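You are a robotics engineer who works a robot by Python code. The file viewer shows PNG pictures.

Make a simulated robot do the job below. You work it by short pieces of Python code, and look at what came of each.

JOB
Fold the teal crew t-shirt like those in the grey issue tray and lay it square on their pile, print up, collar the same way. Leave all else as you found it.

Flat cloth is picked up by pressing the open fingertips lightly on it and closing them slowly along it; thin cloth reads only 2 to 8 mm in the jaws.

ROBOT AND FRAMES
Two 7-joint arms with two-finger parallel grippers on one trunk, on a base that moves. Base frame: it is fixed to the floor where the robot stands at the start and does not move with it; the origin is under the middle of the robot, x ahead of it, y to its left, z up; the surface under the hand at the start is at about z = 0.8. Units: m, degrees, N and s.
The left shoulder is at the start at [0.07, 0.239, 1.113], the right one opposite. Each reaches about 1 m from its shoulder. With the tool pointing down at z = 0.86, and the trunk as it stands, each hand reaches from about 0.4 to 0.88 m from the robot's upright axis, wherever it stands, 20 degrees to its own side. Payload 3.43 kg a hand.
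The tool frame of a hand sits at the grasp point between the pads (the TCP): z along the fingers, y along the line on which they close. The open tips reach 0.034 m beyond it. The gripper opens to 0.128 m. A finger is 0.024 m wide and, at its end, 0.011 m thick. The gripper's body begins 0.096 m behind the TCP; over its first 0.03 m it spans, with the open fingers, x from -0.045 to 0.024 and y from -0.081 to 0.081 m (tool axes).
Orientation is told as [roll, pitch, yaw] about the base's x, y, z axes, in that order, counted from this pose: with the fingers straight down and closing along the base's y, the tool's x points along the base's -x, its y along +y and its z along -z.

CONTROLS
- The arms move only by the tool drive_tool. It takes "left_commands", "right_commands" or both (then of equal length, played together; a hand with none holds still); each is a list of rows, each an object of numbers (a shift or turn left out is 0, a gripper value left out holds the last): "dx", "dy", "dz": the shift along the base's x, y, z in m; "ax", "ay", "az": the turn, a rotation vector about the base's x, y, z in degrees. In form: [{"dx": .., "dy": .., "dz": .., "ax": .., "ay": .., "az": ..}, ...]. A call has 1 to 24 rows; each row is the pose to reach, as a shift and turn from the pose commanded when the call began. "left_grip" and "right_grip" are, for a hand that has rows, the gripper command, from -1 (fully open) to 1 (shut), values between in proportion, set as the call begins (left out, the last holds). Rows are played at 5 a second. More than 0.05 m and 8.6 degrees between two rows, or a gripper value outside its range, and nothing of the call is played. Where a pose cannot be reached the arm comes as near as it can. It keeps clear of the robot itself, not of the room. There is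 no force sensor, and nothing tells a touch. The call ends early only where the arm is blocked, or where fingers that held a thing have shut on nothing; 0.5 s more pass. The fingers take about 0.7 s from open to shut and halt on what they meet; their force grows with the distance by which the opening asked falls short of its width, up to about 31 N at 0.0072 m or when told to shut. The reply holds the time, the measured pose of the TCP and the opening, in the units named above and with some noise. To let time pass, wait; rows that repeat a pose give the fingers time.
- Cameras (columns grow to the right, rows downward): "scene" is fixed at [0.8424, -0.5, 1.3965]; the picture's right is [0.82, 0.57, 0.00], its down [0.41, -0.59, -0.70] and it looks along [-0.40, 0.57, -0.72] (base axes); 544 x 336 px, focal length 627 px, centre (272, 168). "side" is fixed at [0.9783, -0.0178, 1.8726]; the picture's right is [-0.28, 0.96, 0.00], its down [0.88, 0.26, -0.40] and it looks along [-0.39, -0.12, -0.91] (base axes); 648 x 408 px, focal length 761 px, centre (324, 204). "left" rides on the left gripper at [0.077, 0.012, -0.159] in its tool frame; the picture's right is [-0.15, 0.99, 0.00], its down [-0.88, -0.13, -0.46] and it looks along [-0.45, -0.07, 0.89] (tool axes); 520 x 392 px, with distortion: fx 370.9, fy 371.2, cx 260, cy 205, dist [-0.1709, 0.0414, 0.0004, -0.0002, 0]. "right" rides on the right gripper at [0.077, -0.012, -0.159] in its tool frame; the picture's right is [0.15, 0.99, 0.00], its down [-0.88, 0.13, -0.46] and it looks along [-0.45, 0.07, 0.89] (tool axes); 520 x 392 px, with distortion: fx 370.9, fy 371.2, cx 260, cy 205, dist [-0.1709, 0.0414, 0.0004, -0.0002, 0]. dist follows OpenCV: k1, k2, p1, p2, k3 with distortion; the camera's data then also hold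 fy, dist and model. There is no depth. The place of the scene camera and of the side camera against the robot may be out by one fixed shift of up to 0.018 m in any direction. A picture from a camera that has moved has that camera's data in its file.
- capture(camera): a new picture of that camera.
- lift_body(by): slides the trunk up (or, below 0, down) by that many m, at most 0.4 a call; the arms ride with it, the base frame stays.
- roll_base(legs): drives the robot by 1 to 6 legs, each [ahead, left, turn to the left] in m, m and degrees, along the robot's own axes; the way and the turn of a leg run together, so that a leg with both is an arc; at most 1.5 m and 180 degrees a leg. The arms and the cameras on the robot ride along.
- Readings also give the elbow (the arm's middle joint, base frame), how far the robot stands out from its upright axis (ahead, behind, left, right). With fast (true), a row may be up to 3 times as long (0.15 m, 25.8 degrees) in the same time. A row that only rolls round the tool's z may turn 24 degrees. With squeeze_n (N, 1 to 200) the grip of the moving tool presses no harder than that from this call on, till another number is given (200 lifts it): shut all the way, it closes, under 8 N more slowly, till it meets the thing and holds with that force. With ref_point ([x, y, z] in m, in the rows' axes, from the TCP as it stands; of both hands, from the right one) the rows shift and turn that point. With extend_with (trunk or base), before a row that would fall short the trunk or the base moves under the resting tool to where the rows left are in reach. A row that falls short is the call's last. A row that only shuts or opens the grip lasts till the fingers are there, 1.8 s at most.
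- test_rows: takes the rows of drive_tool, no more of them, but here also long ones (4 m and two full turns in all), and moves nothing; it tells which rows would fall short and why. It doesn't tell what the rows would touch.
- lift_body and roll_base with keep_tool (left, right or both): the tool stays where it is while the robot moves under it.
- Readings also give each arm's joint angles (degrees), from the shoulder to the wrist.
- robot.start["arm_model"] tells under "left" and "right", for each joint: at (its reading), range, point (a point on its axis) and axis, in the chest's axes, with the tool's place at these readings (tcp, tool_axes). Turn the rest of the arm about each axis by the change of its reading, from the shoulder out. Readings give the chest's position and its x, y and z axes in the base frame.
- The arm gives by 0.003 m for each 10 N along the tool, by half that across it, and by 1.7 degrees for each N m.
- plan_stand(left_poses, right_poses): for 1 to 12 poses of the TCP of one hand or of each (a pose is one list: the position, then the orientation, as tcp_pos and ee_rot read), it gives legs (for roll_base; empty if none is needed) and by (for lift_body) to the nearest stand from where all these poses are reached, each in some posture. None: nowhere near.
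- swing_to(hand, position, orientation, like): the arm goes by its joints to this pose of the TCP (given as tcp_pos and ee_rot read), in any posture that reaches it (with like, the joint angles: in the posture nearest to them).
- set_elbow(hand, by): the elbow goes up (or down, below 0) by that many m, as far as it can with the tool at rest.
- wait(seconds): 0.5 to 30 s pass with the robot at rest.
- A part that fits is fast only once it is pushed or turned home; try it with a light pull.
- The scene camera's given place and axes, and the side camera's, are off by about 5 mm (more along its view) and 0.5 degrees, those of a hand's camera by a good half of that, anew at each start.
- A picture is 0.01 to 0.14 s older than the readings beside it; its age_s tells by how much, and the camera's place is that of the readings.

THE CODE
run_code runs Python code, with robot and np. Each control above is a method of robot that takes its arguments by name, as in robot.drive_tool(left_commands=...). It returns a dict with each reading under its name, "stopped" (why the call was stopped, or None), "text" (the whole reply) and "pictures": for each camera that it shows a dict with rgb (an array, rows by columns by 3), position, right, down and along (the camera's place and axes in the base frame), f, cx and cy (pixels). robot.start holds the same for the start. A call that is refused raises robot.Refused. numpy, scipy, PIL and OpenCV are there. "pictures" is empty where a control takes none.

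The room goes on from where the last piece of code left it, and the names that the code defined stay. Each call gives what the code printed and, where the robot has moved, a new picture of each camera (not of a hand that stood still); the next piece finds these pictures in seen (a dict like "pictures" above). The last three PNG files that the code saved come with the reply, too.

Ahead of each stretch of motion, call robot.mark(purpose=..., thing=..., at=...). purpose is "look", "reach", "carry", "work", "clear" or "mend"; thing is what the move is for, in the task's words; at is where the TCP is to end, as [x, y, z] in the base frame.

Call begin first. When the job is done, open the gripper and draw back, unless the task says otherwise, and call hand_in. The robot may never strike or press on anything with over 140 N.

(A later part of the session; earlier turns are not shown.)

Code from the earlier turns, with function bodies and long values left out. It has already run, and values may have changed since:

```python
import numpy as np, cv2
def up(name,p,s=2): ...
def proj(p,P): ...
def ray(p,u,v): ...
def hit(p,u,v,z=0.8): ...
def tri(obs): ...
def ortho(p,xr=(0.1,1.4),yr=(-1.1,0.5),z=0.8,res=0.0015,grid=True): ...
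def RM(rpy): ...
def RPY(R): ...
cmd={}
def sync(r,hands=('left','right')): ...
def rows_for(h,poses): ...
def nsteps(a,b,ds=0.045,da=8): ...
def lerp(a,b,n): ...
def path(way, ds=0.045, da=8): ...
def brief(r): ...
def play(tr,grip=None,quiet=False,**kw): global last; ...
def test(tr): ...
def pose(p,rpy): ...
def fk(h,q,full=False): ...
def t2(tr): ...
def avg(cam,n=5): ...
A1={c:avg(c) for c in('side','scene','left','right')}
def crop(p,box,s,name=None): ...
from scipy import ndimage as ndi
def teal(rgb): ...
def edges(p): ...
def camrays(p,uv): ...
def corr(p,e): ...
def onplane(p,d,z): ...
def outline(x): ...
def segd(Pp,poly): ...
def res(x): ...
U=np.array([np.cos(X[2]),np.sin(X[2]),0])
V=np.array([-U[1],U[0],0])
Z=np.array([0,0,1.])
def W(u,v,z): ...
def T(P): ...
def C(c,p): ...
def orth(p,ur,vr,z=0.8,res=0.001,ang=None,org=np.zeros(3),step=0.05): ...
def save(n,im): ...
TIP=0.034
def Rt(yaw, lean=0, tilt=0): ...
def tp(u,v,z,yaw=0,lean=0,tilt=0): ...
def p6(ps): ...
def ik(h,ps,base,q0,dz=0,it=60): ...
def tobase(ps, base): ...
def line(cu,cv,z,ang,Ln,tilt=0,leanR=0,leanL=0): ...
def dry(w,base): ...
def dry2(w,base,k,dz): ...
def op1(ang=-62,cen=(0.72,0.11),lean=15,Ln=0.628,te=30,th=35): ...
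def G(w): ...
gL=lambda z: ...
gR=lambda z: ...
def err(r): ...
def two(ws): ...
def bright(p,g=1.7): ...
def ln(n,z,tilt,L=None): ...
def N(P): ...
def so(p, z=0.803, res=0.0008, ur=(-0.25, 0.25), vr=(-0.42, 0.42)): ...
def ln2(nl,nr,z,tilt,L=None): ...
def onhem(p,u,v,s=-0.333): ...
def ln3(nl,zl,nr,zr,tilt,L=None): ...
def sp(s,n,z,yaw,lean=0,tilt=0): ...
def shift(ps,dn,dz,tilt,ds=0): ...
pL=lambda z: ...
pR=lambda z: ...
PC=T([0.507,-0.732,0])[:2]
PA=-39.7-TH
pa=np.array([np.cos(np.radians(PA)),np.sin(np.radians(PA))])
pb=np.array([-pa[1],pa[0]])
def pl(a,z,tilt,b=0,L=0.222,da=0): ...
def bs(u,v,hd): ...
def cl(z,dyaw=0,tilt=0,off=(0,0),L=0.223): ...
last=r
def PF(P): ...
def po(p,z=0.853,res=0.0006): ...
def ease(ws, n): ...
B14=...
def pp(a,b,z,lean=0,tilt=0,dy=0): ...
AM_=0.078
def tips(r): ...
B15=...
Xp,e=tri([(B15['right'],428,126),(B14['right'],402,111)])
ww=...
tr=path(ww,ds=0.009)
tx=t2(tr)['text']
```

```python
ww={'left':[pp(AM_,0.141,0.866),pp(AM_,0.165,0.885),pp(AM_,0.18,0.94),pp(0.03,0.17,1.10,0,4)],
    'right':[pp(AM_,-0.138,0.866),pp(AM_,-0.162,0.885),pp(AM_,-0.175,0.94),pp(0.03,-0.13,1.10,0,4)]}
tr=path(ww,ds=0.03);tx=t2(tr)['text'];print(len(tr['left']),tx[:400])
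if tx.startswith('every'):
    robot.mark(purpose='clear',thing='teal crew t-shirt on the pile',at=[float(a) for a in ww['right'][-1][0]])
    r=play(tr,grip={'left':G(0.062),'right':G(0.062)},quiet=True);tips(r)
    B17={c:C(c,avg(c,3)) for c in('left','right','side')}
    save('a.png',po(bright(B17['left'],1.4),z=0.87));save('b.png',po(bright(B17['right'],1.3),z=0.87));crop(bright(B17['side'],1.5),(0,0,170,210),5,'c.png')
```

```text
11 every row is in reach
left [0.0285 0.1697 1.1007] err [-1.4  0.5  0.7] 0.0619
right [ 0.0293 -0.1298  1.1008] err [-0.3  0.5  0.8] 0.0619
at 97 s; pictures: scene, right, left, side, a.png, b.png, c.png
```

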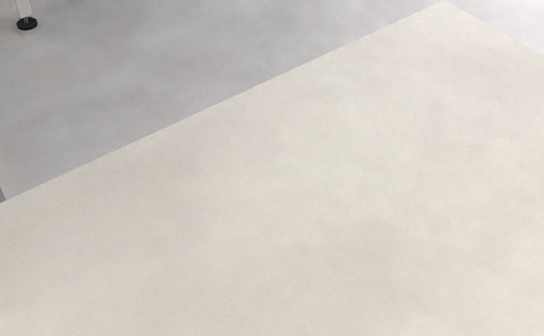

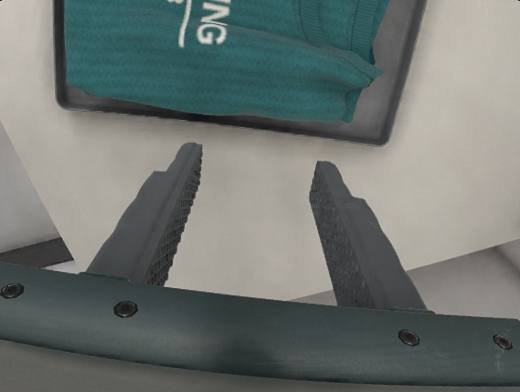

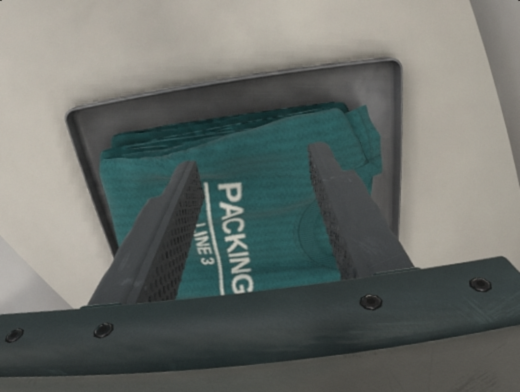

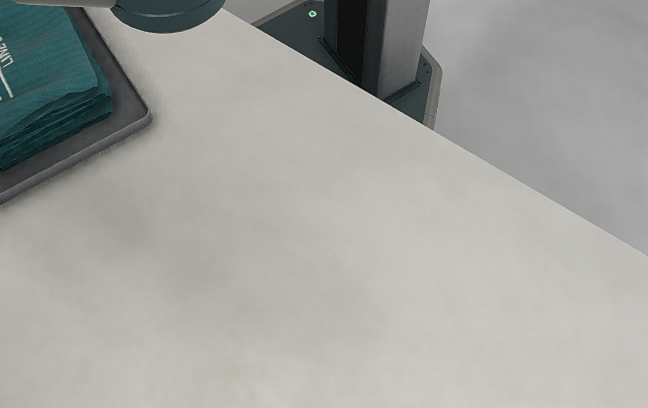

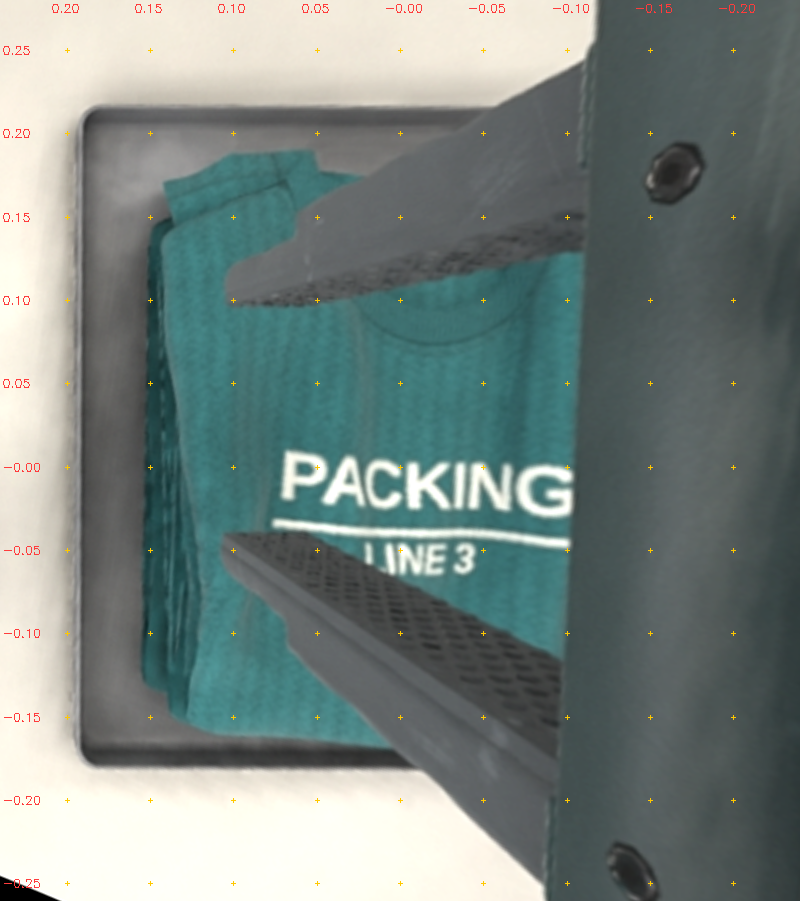

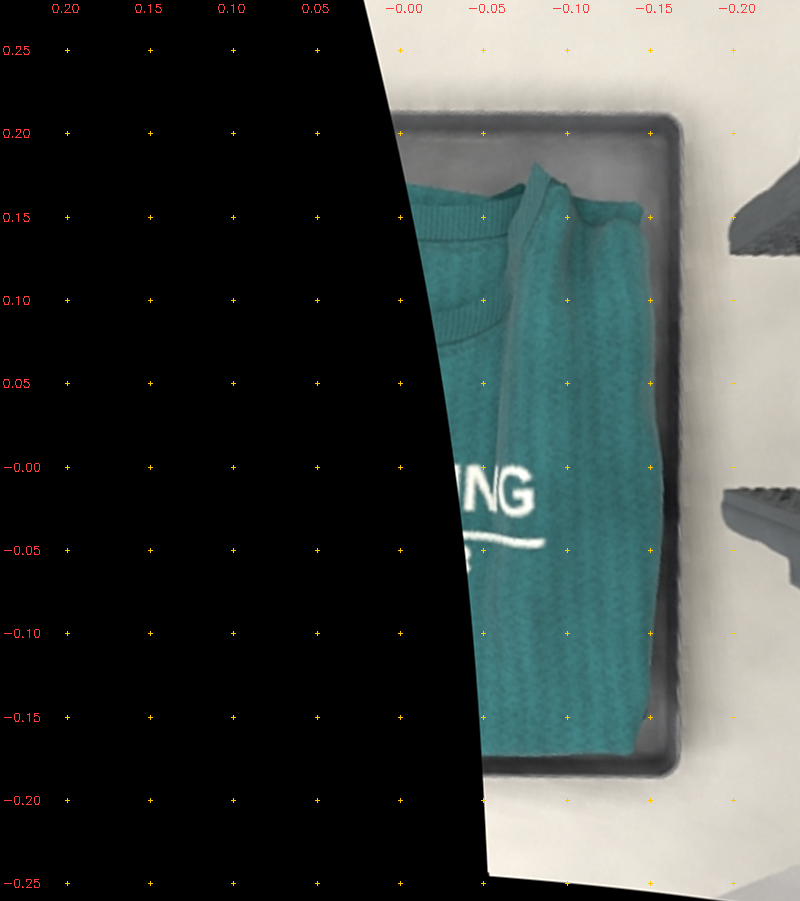

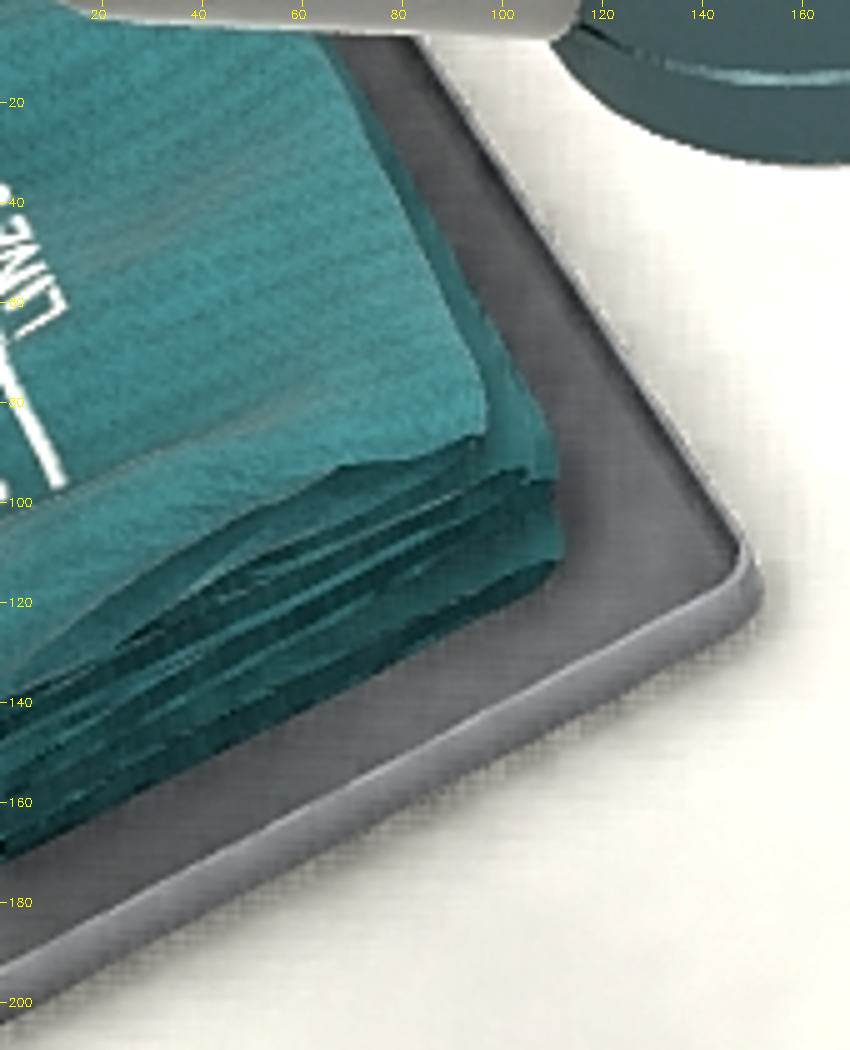

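```python
a=crop(bright(B17['left'],1.6),(180,160,330,300),5);b=crop(bright(B17['right'],1.4),(160,0,400,140),5)
save('a.png',np.concatenate([a,b],1))
# plane sweep between the two hand pictures for the height of the top
def gray(p): 
    q=dict(p);g=p['rgb'].astype(np.float32).mean(-1);q['rgb']=g;return q
gl,gr=gray(B17['left']),gray(B17['right'])
def patch(p,a,b,z,h=0.014):
    g=np.linspace(-h,h,25);A,B=np.meshgrid(a+g,b+g,indexing='ij')
    uv2=PC+A.reshape(-1,1)*pa+B.reshape(-1,1)*pb;Pw=uv2[:,:1]*U+uv2[:,1:]*V+z*Z
    uv=proj(p,Pw);v=ndi.map_coordinates(p['rgb'],[uv[:,1],uv[:,0]],order=1);v-=v.mean();return v/(np.linalg.norm(v)+1e-9)
zs=np.arange(0.85,0.93,0.001)
for a_ in(-0.04,-0.015):
    for b_ in(-0.045,-0.055,-0.065,-0.075):
        s=[patch(gl,a_,b_,z)@patch(gr,a_,b_,z) for z in zs];print(a_,b_,round(zs[np.argmax(s)],3),round(max(s),2))
print('bar left end',PF(tri([(B17['left'],203.5,182),(B17['side'],12,96.5)])[0]))
```

```text
-0.04 -0.045 0.915 0.47
-0.04 -0.055 0.9 0.84
-0.04 -0.065 0.897 0.85
-0.04 -0.075 0.893 0.79
-0.015 -0.045 0.896 0.39
-0.015 -0.055 0.874 0.64
-0.015 -0.065 0.901 0.55
-0.015 -0.075 0.901 0.83
bar left end [-0.0332  0.0821  0.8826]
at 97 s; pictures: a.png
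```

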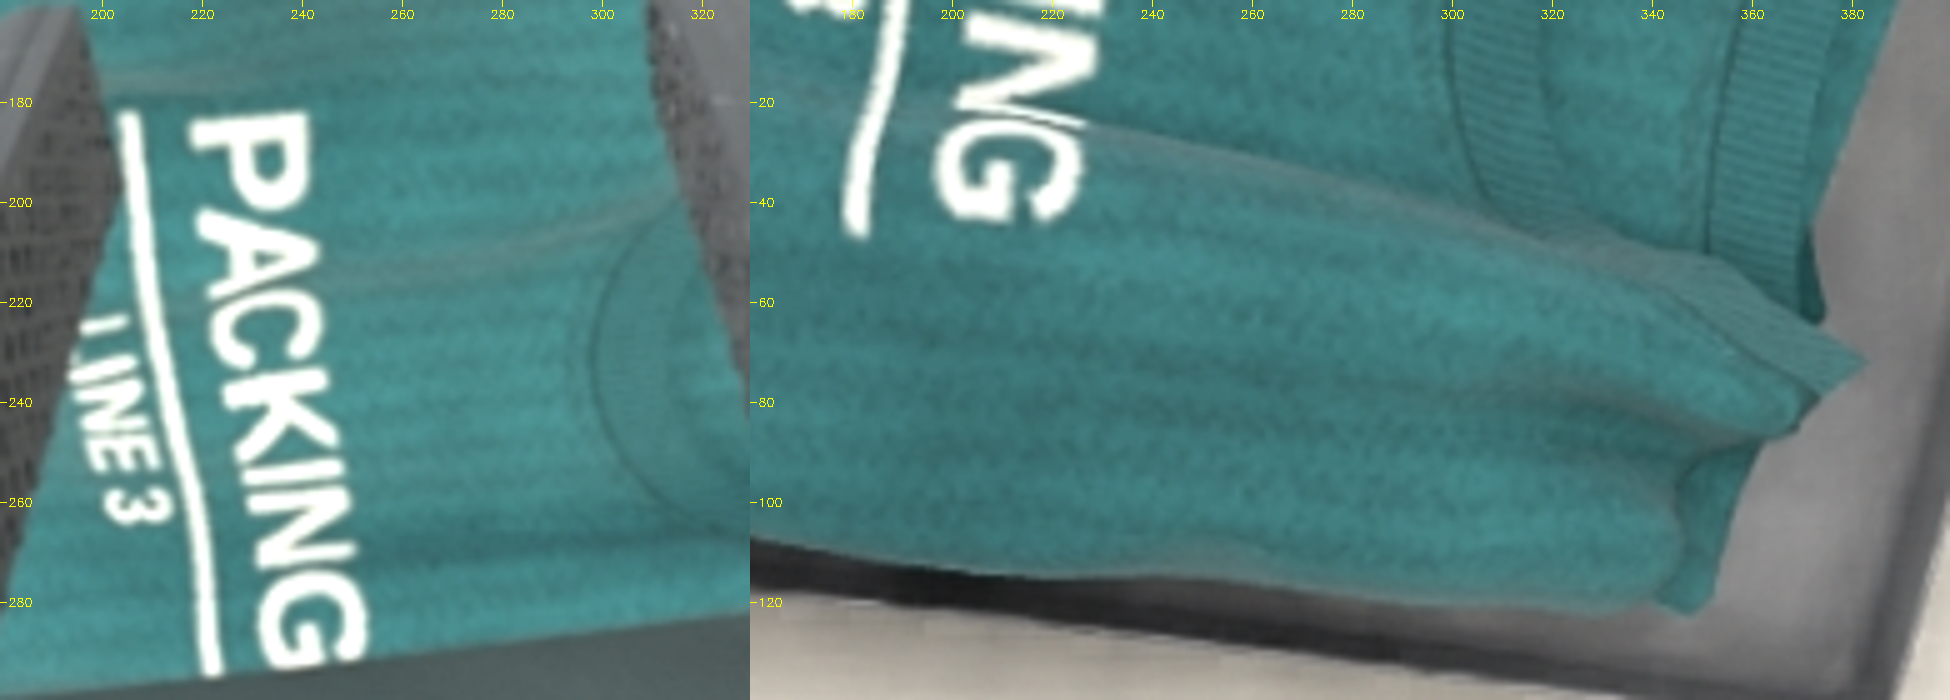

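```python
def pq(b,z,a=0.05): return tp(*(PC+a*pa+b*pb),z,PA,0,0)
tr=path({'right':[pq(-0.0685,0.93),pq(-0.0685,0.895)]},ds=0.04,da=8);tx=t2(tr)['text'];print(len(tr['right']),tx[:400])
if tx.startswith('every'):
    robot.mark(purpose='mend',thing='teal crew t-shirt, smooth the ridge on its chest',at=[float(a) for a in pq(-0.06,0.867)[0]])
    r=play(tr,grip={'right':G(0.076)},quiet=True);tips(r)
    B18={c:C(c,avg(c,3)) for c in('left','right')}
    up('a.png',bright(B18['right'],1.5));up('b.png',bright(B18['left'],1.5))
```

```text
13 every row is in reach
left [0.0284 0.1701 1.1007] err [-1.2  0.9  0.7] 0.0619
right [ 0.0493 -0.0683  0.8956] err [-0.4  0.5  0.6] 0.0758
at 101 s; pictures: scene, right, side, a.png, b.png
```

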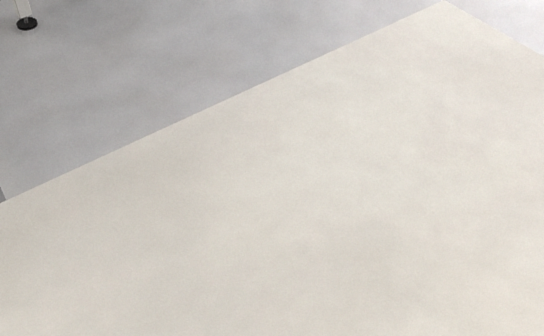

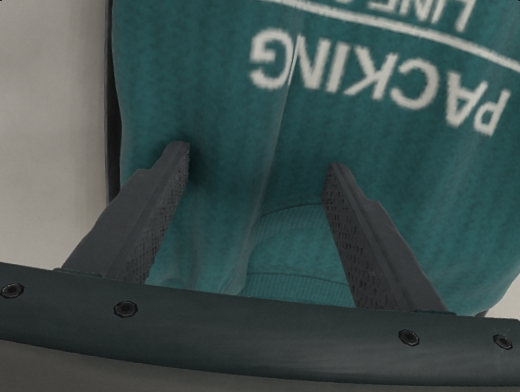

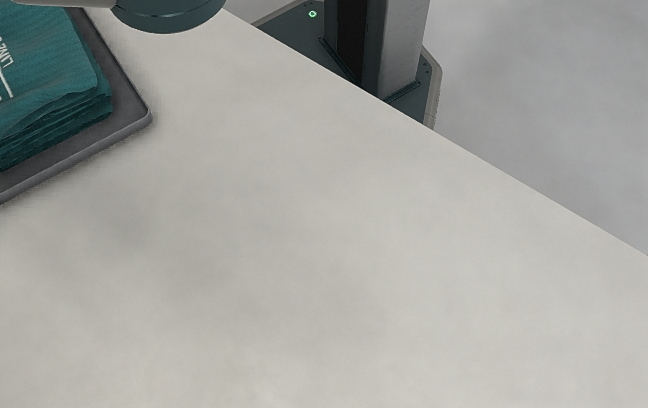

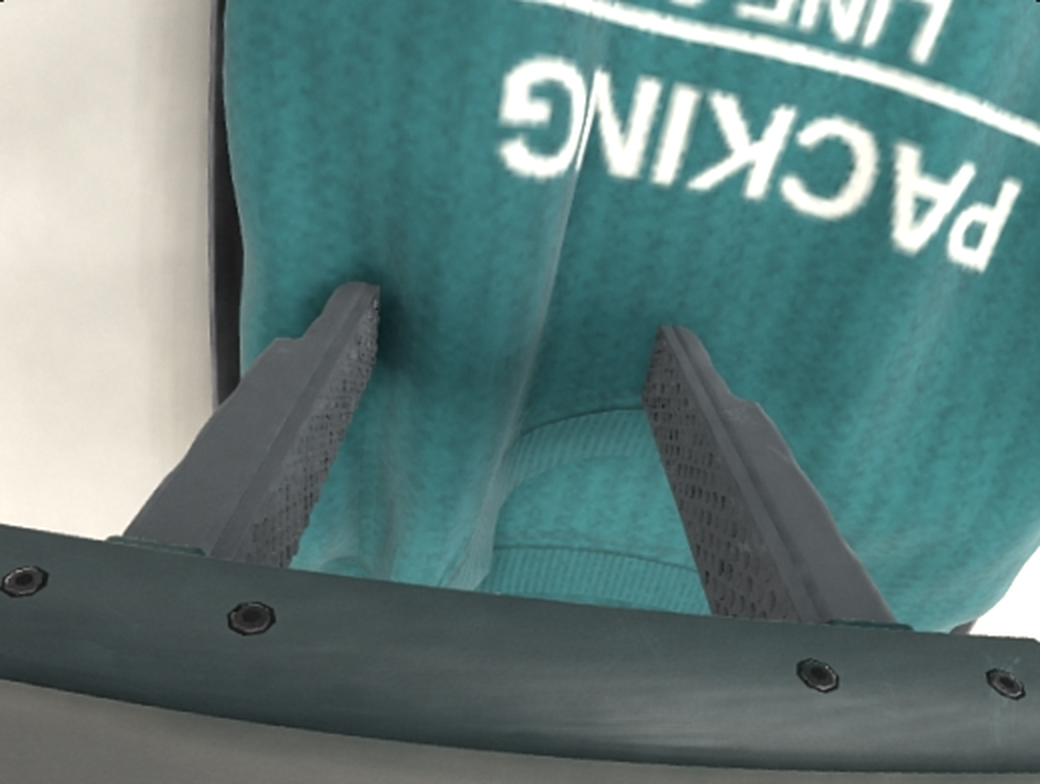

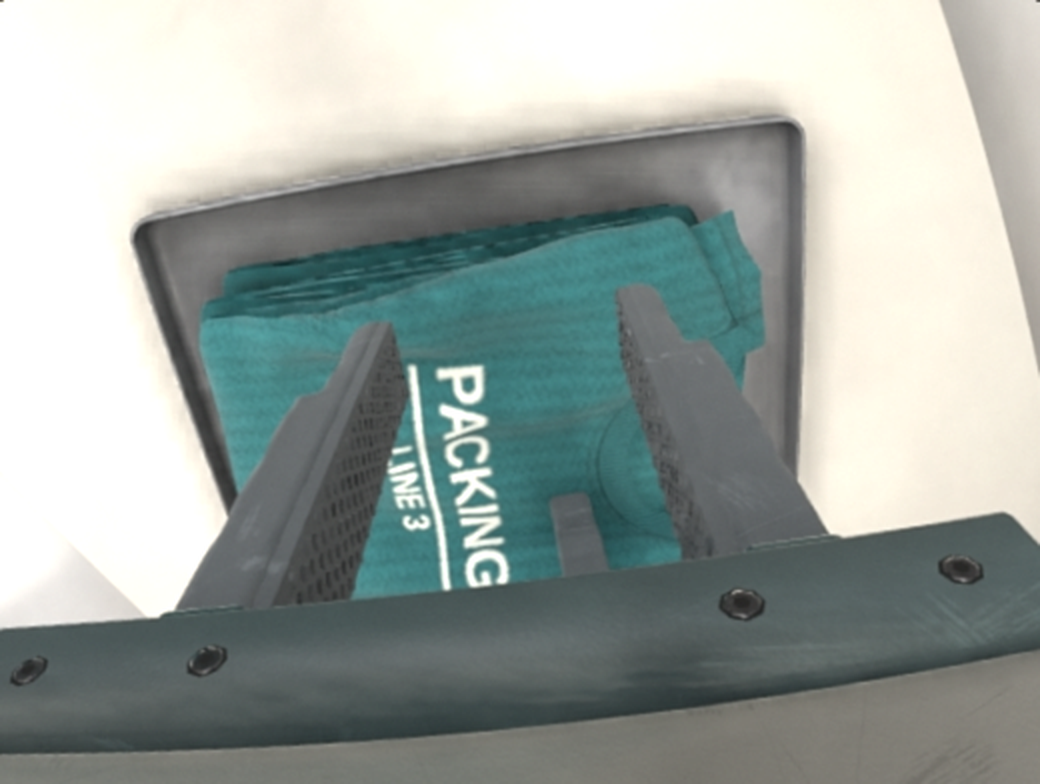

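```python
r=play({'right':[pq(-0.0685,0.878),pq(-0.0685,0.8655)]},quiet=True);tips(r);print(r['right_ee_rot'])
```

```text
left [0.0272 0.1702 1.1015] err [-2.1  1.8  1.5] 0.0619
right [ 0.0495 -0.0686  0.8717] err [-0.3  0.4  6.2] 0.0758
[-0.4, -0.1, -39.8]
at 102 s; pictures: scene, right, side
```

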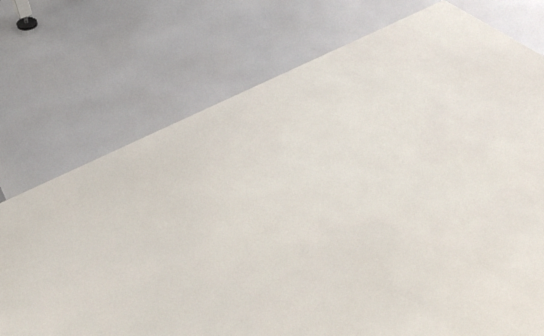

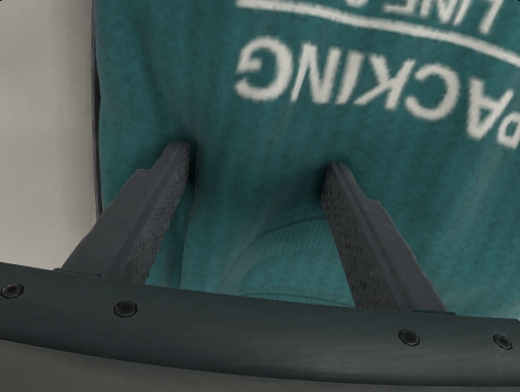

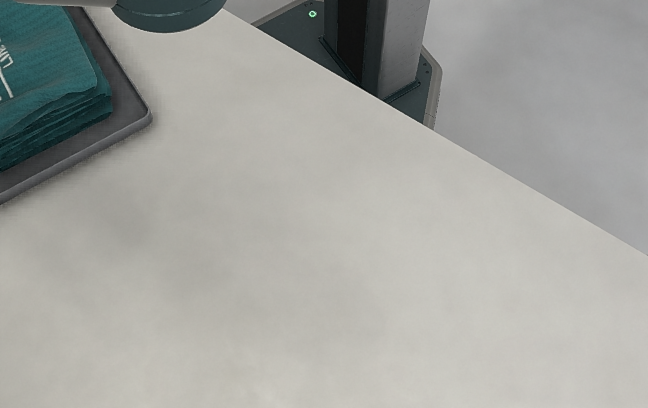

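```python
r=play({'right':[pq(-0.0615,0.869),pq(-0.0615,0.869)]},grip={'right':G(0.090)},quiet=True);tips(r)
B19={c:C(c,avg(c,2)) for c in('left','right')}
up('a.png',bright(B19['right'],1.5));save('b.png',po(bright(B19['left'],1.4),z=0.872))
```

```text
left [0.0283 0.1705 1.1007] err [-1.1  1.3  0.7] 0.0619
right [ 0.0497 -0.0624  0.8717] err [-0.5 -0.   2.7] 0.09
at 103 s; pictures: scene, right, side, a.png, b.png
```

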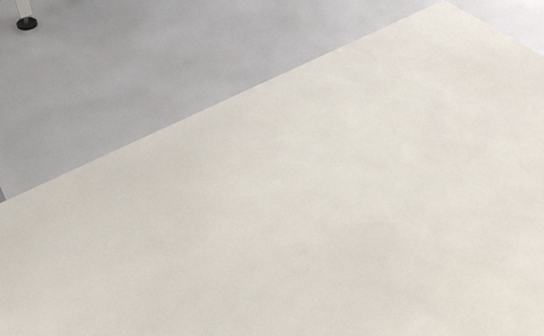

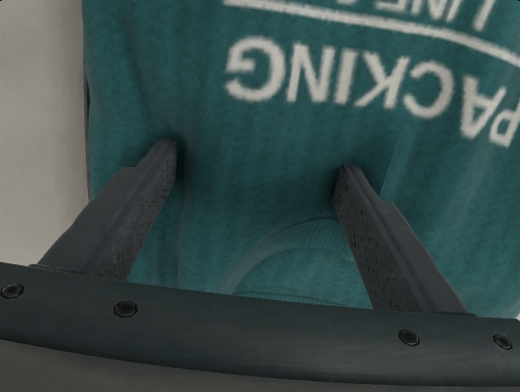

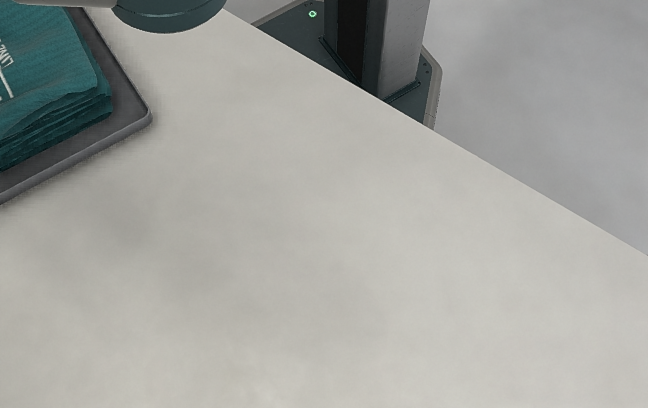

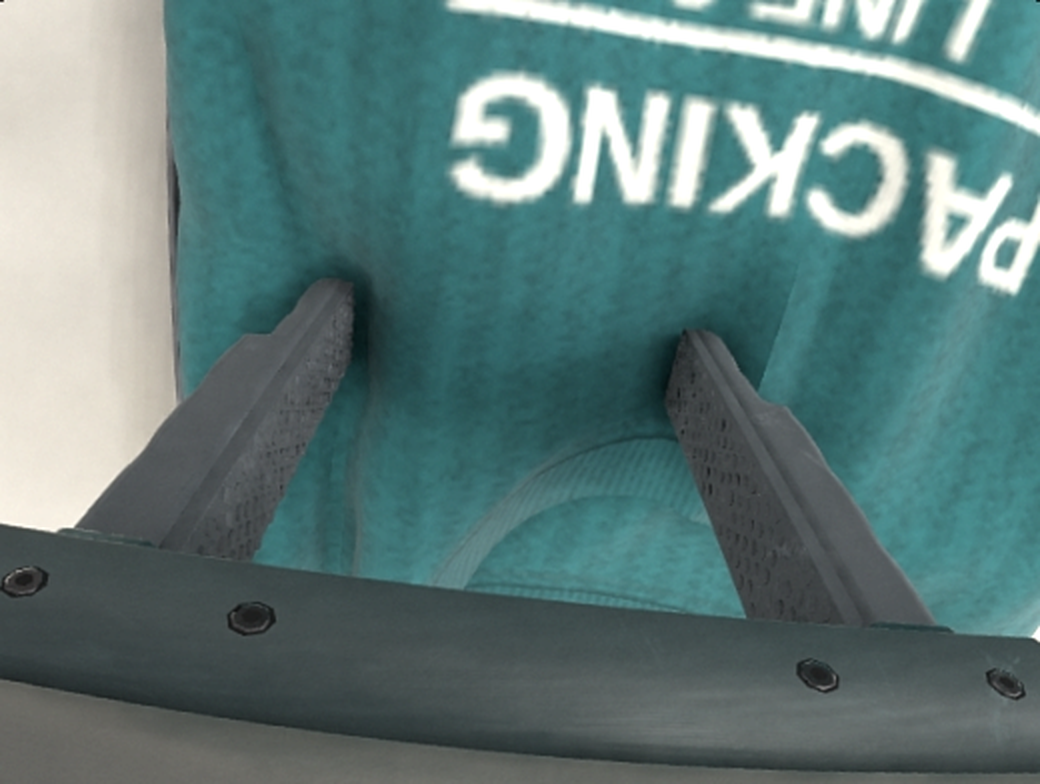

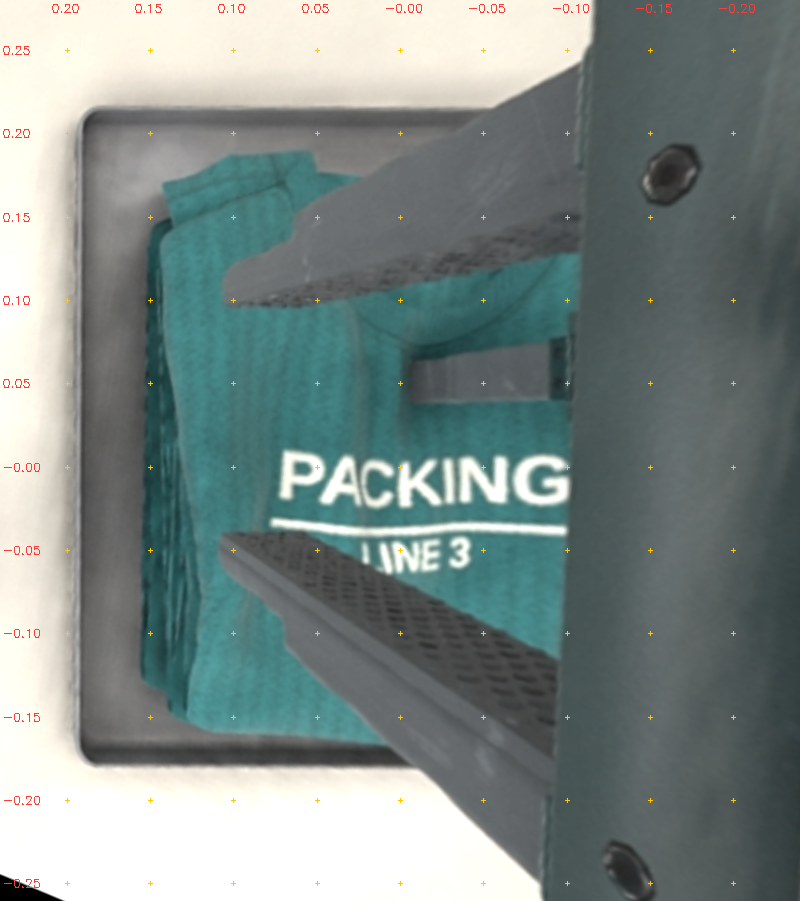

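```python
robot.mark(purpose='clear',thing='teal crew t-shirt on the pile',at=[float(a) for a in pq(-0.04,1.15,-0.09)[0]])
r=play({'right':[pq(-0.0615,0.885),pq(-0.0615,0.915)]},quiet=True)
tr=path({'right':[pq(-0.04,1.15,-0.09)],'left':[pp(-0.03,0.25,1.15,0,4)]},ds=0.04);tx=t2(tr)['text'];print(len(tr['right']),tx[:400])
if tx.startswith('every'):
    r=play(tr,grip={'left':-1,'right':-1},quiet=True);tips(r)
    B20={c:C(c,avg(c,4)) for c in('left','right','side')}
    save('a.png',po(bright(B20['right'],1.35),z=0.873));save('b.png',po(bright(B20['left'],1.45),z=0.873));crop(bright(B20['side'],1.5),(0,0,170,210),5,'c.png')
```

```text
7 every row is in reach
left [-0.0322  0.251   1.1507] err [-1.3  2.2  0.7] 0.1277
right [-0.0909 -0.0395  1.1516] err [-0.2  1.1  1.6] 0.1279
at 106 s; pictures: scene, right, left, side, a.png, b.png, c.png
```

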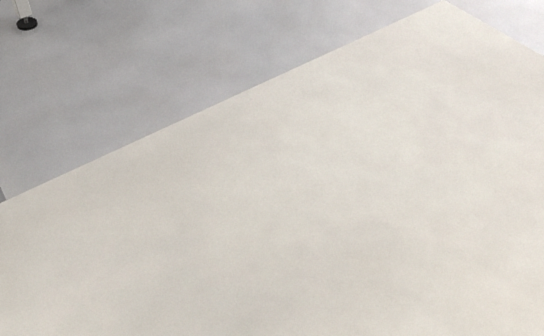

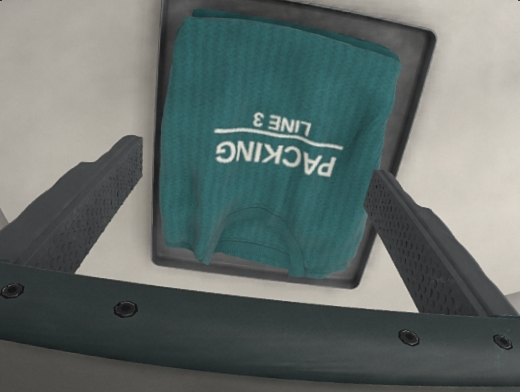

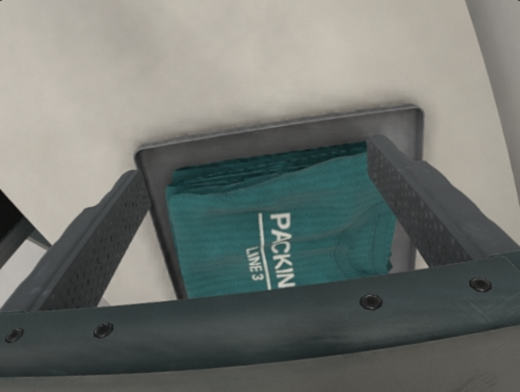

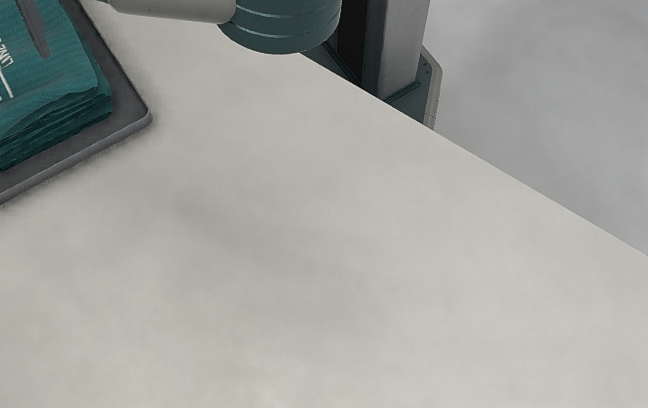

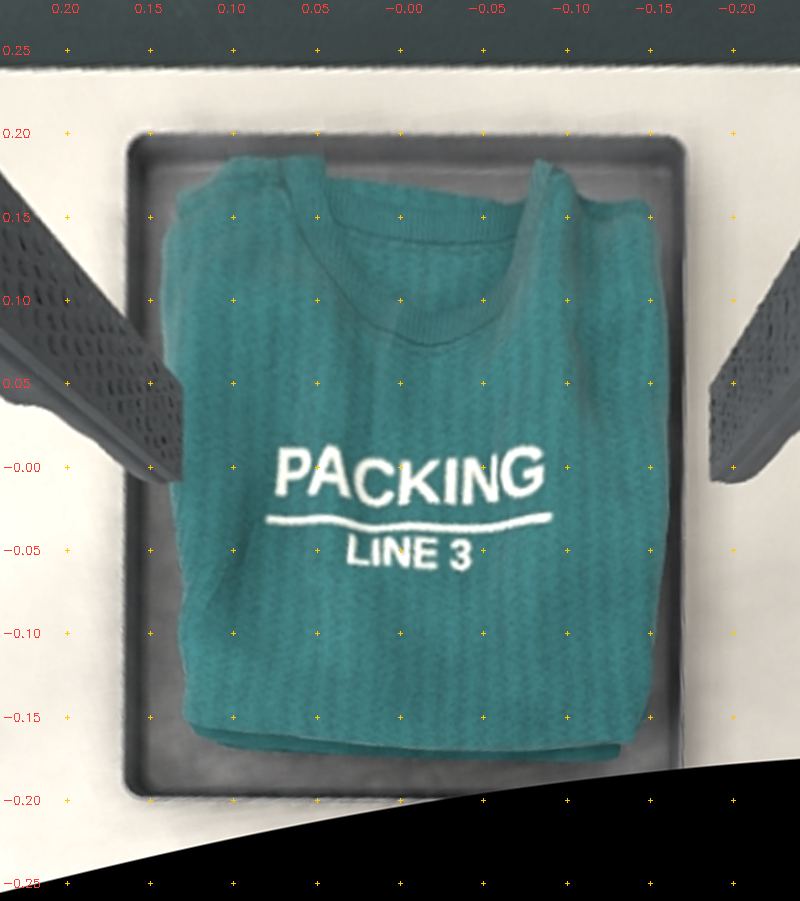

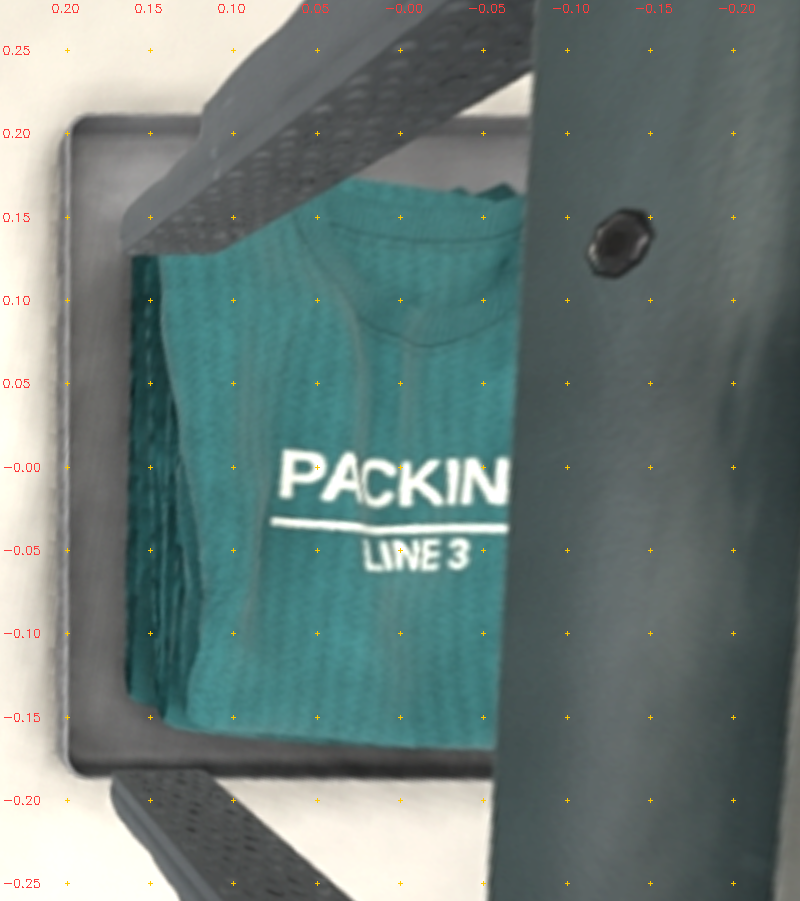

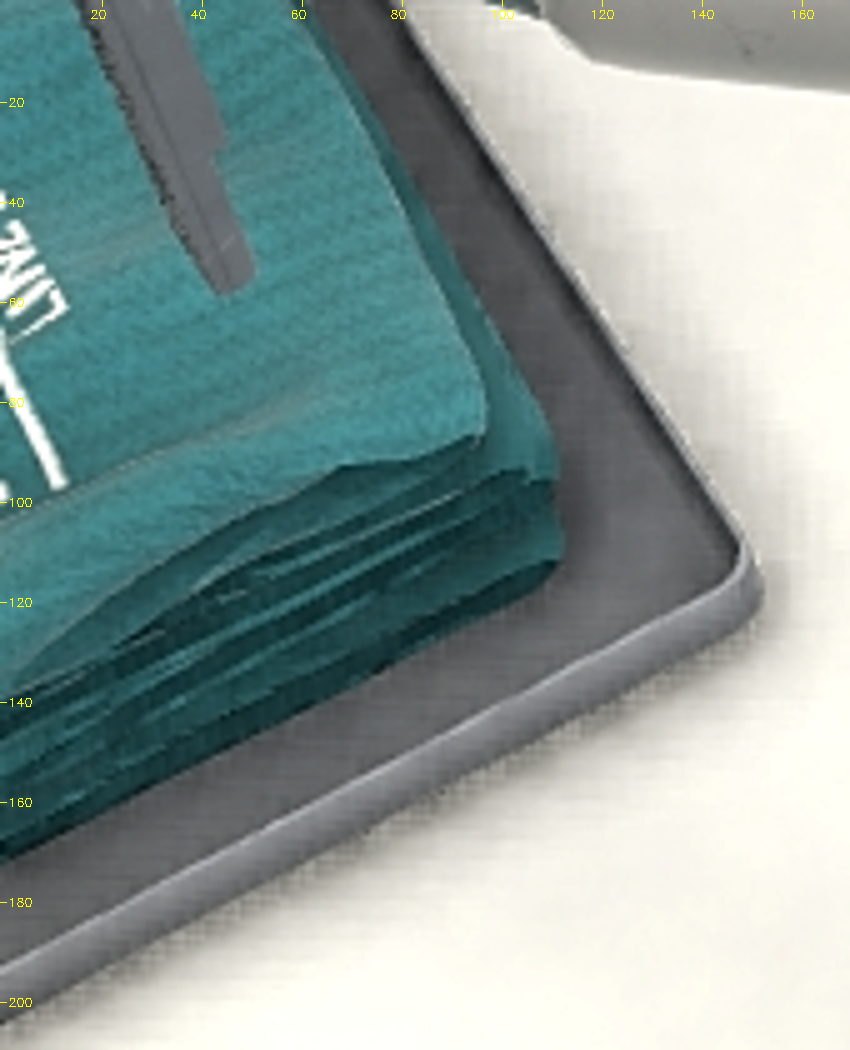

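```python
gl,gr=gray(B20['left']),gray(B20['right'])
for a_ in(-0.035,-0.005):
    print(a_,[(b_,round(float(zs[np.argmax([patch(gl,a_,b_,z)@patch(gr,a_,b_,z) for z in zs])]),3)) for b_ in(0.06,0.04,0.02,0,-0.02,-0.04)])
m=ndi.binary_opening(teal(B20['right']['rgb'])>0.17,iterations=2);yy,xx=np.nonzero(m)
q=onplane(B20['right'],camrays(B20['right'],np.c_[xx,yy]),0.872);t=np.c_[q@U[:2],q@V[:2]]-PC;ab=np.c_[t@pa,t@pb]
print('length',ab[:,0].min(),ab[:,0].max(),'width',ab[:,1].min(),ab[:,1].max())
a=A1['side']['rgb'][100:205,0:165].mean(-1).astype(np.float32);b=B20['side']['rgb'][100:205,0:165].mean(-1).astype(np.float32)
print('tray shift px',cv2.phaseCorrelate(a,b))
save('a.png',np.concatenate([crop(A1['side'],(0,60,170,210),4),crop(B20['side'],(0,60,170,210),4)],1))
```

```text
-0.035 [(0.06, 0.881), (0.04, 0.885), (0.02, 0.878), (0, 0.878), (-0.02, 0.875), (-0.04, 0.872)]
-0.005 [(0.06, 0.881), (0.04, 0.885), (0.02, 0.875), (0, 0.873), (-0.02, 0.874), (-0.04, 0.874)]
length -0.17630309372173103 0.18599660504000115 width -0.15992367177233657 0.14125617387293865
tray shift px ((-0.03174762852452773, 0.008543623698663794), 0.7374185330583235)
at 106 s; pictures: a.png
```

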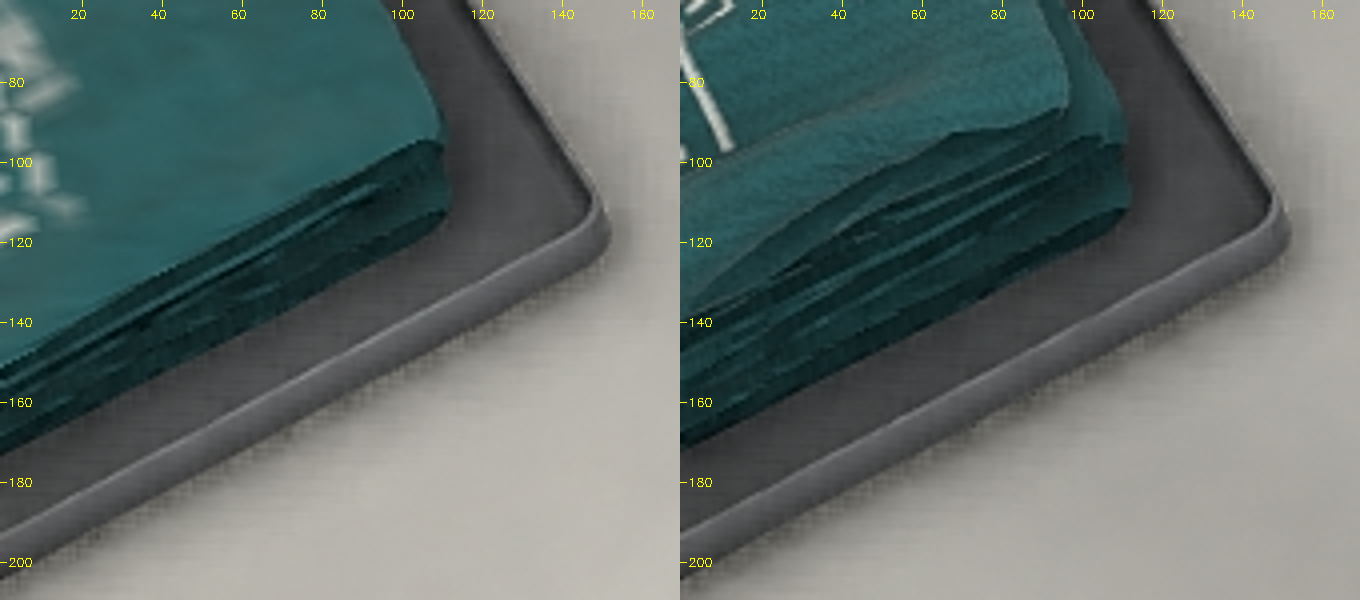

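Request:
hand_in()

```text
Handed in.
```

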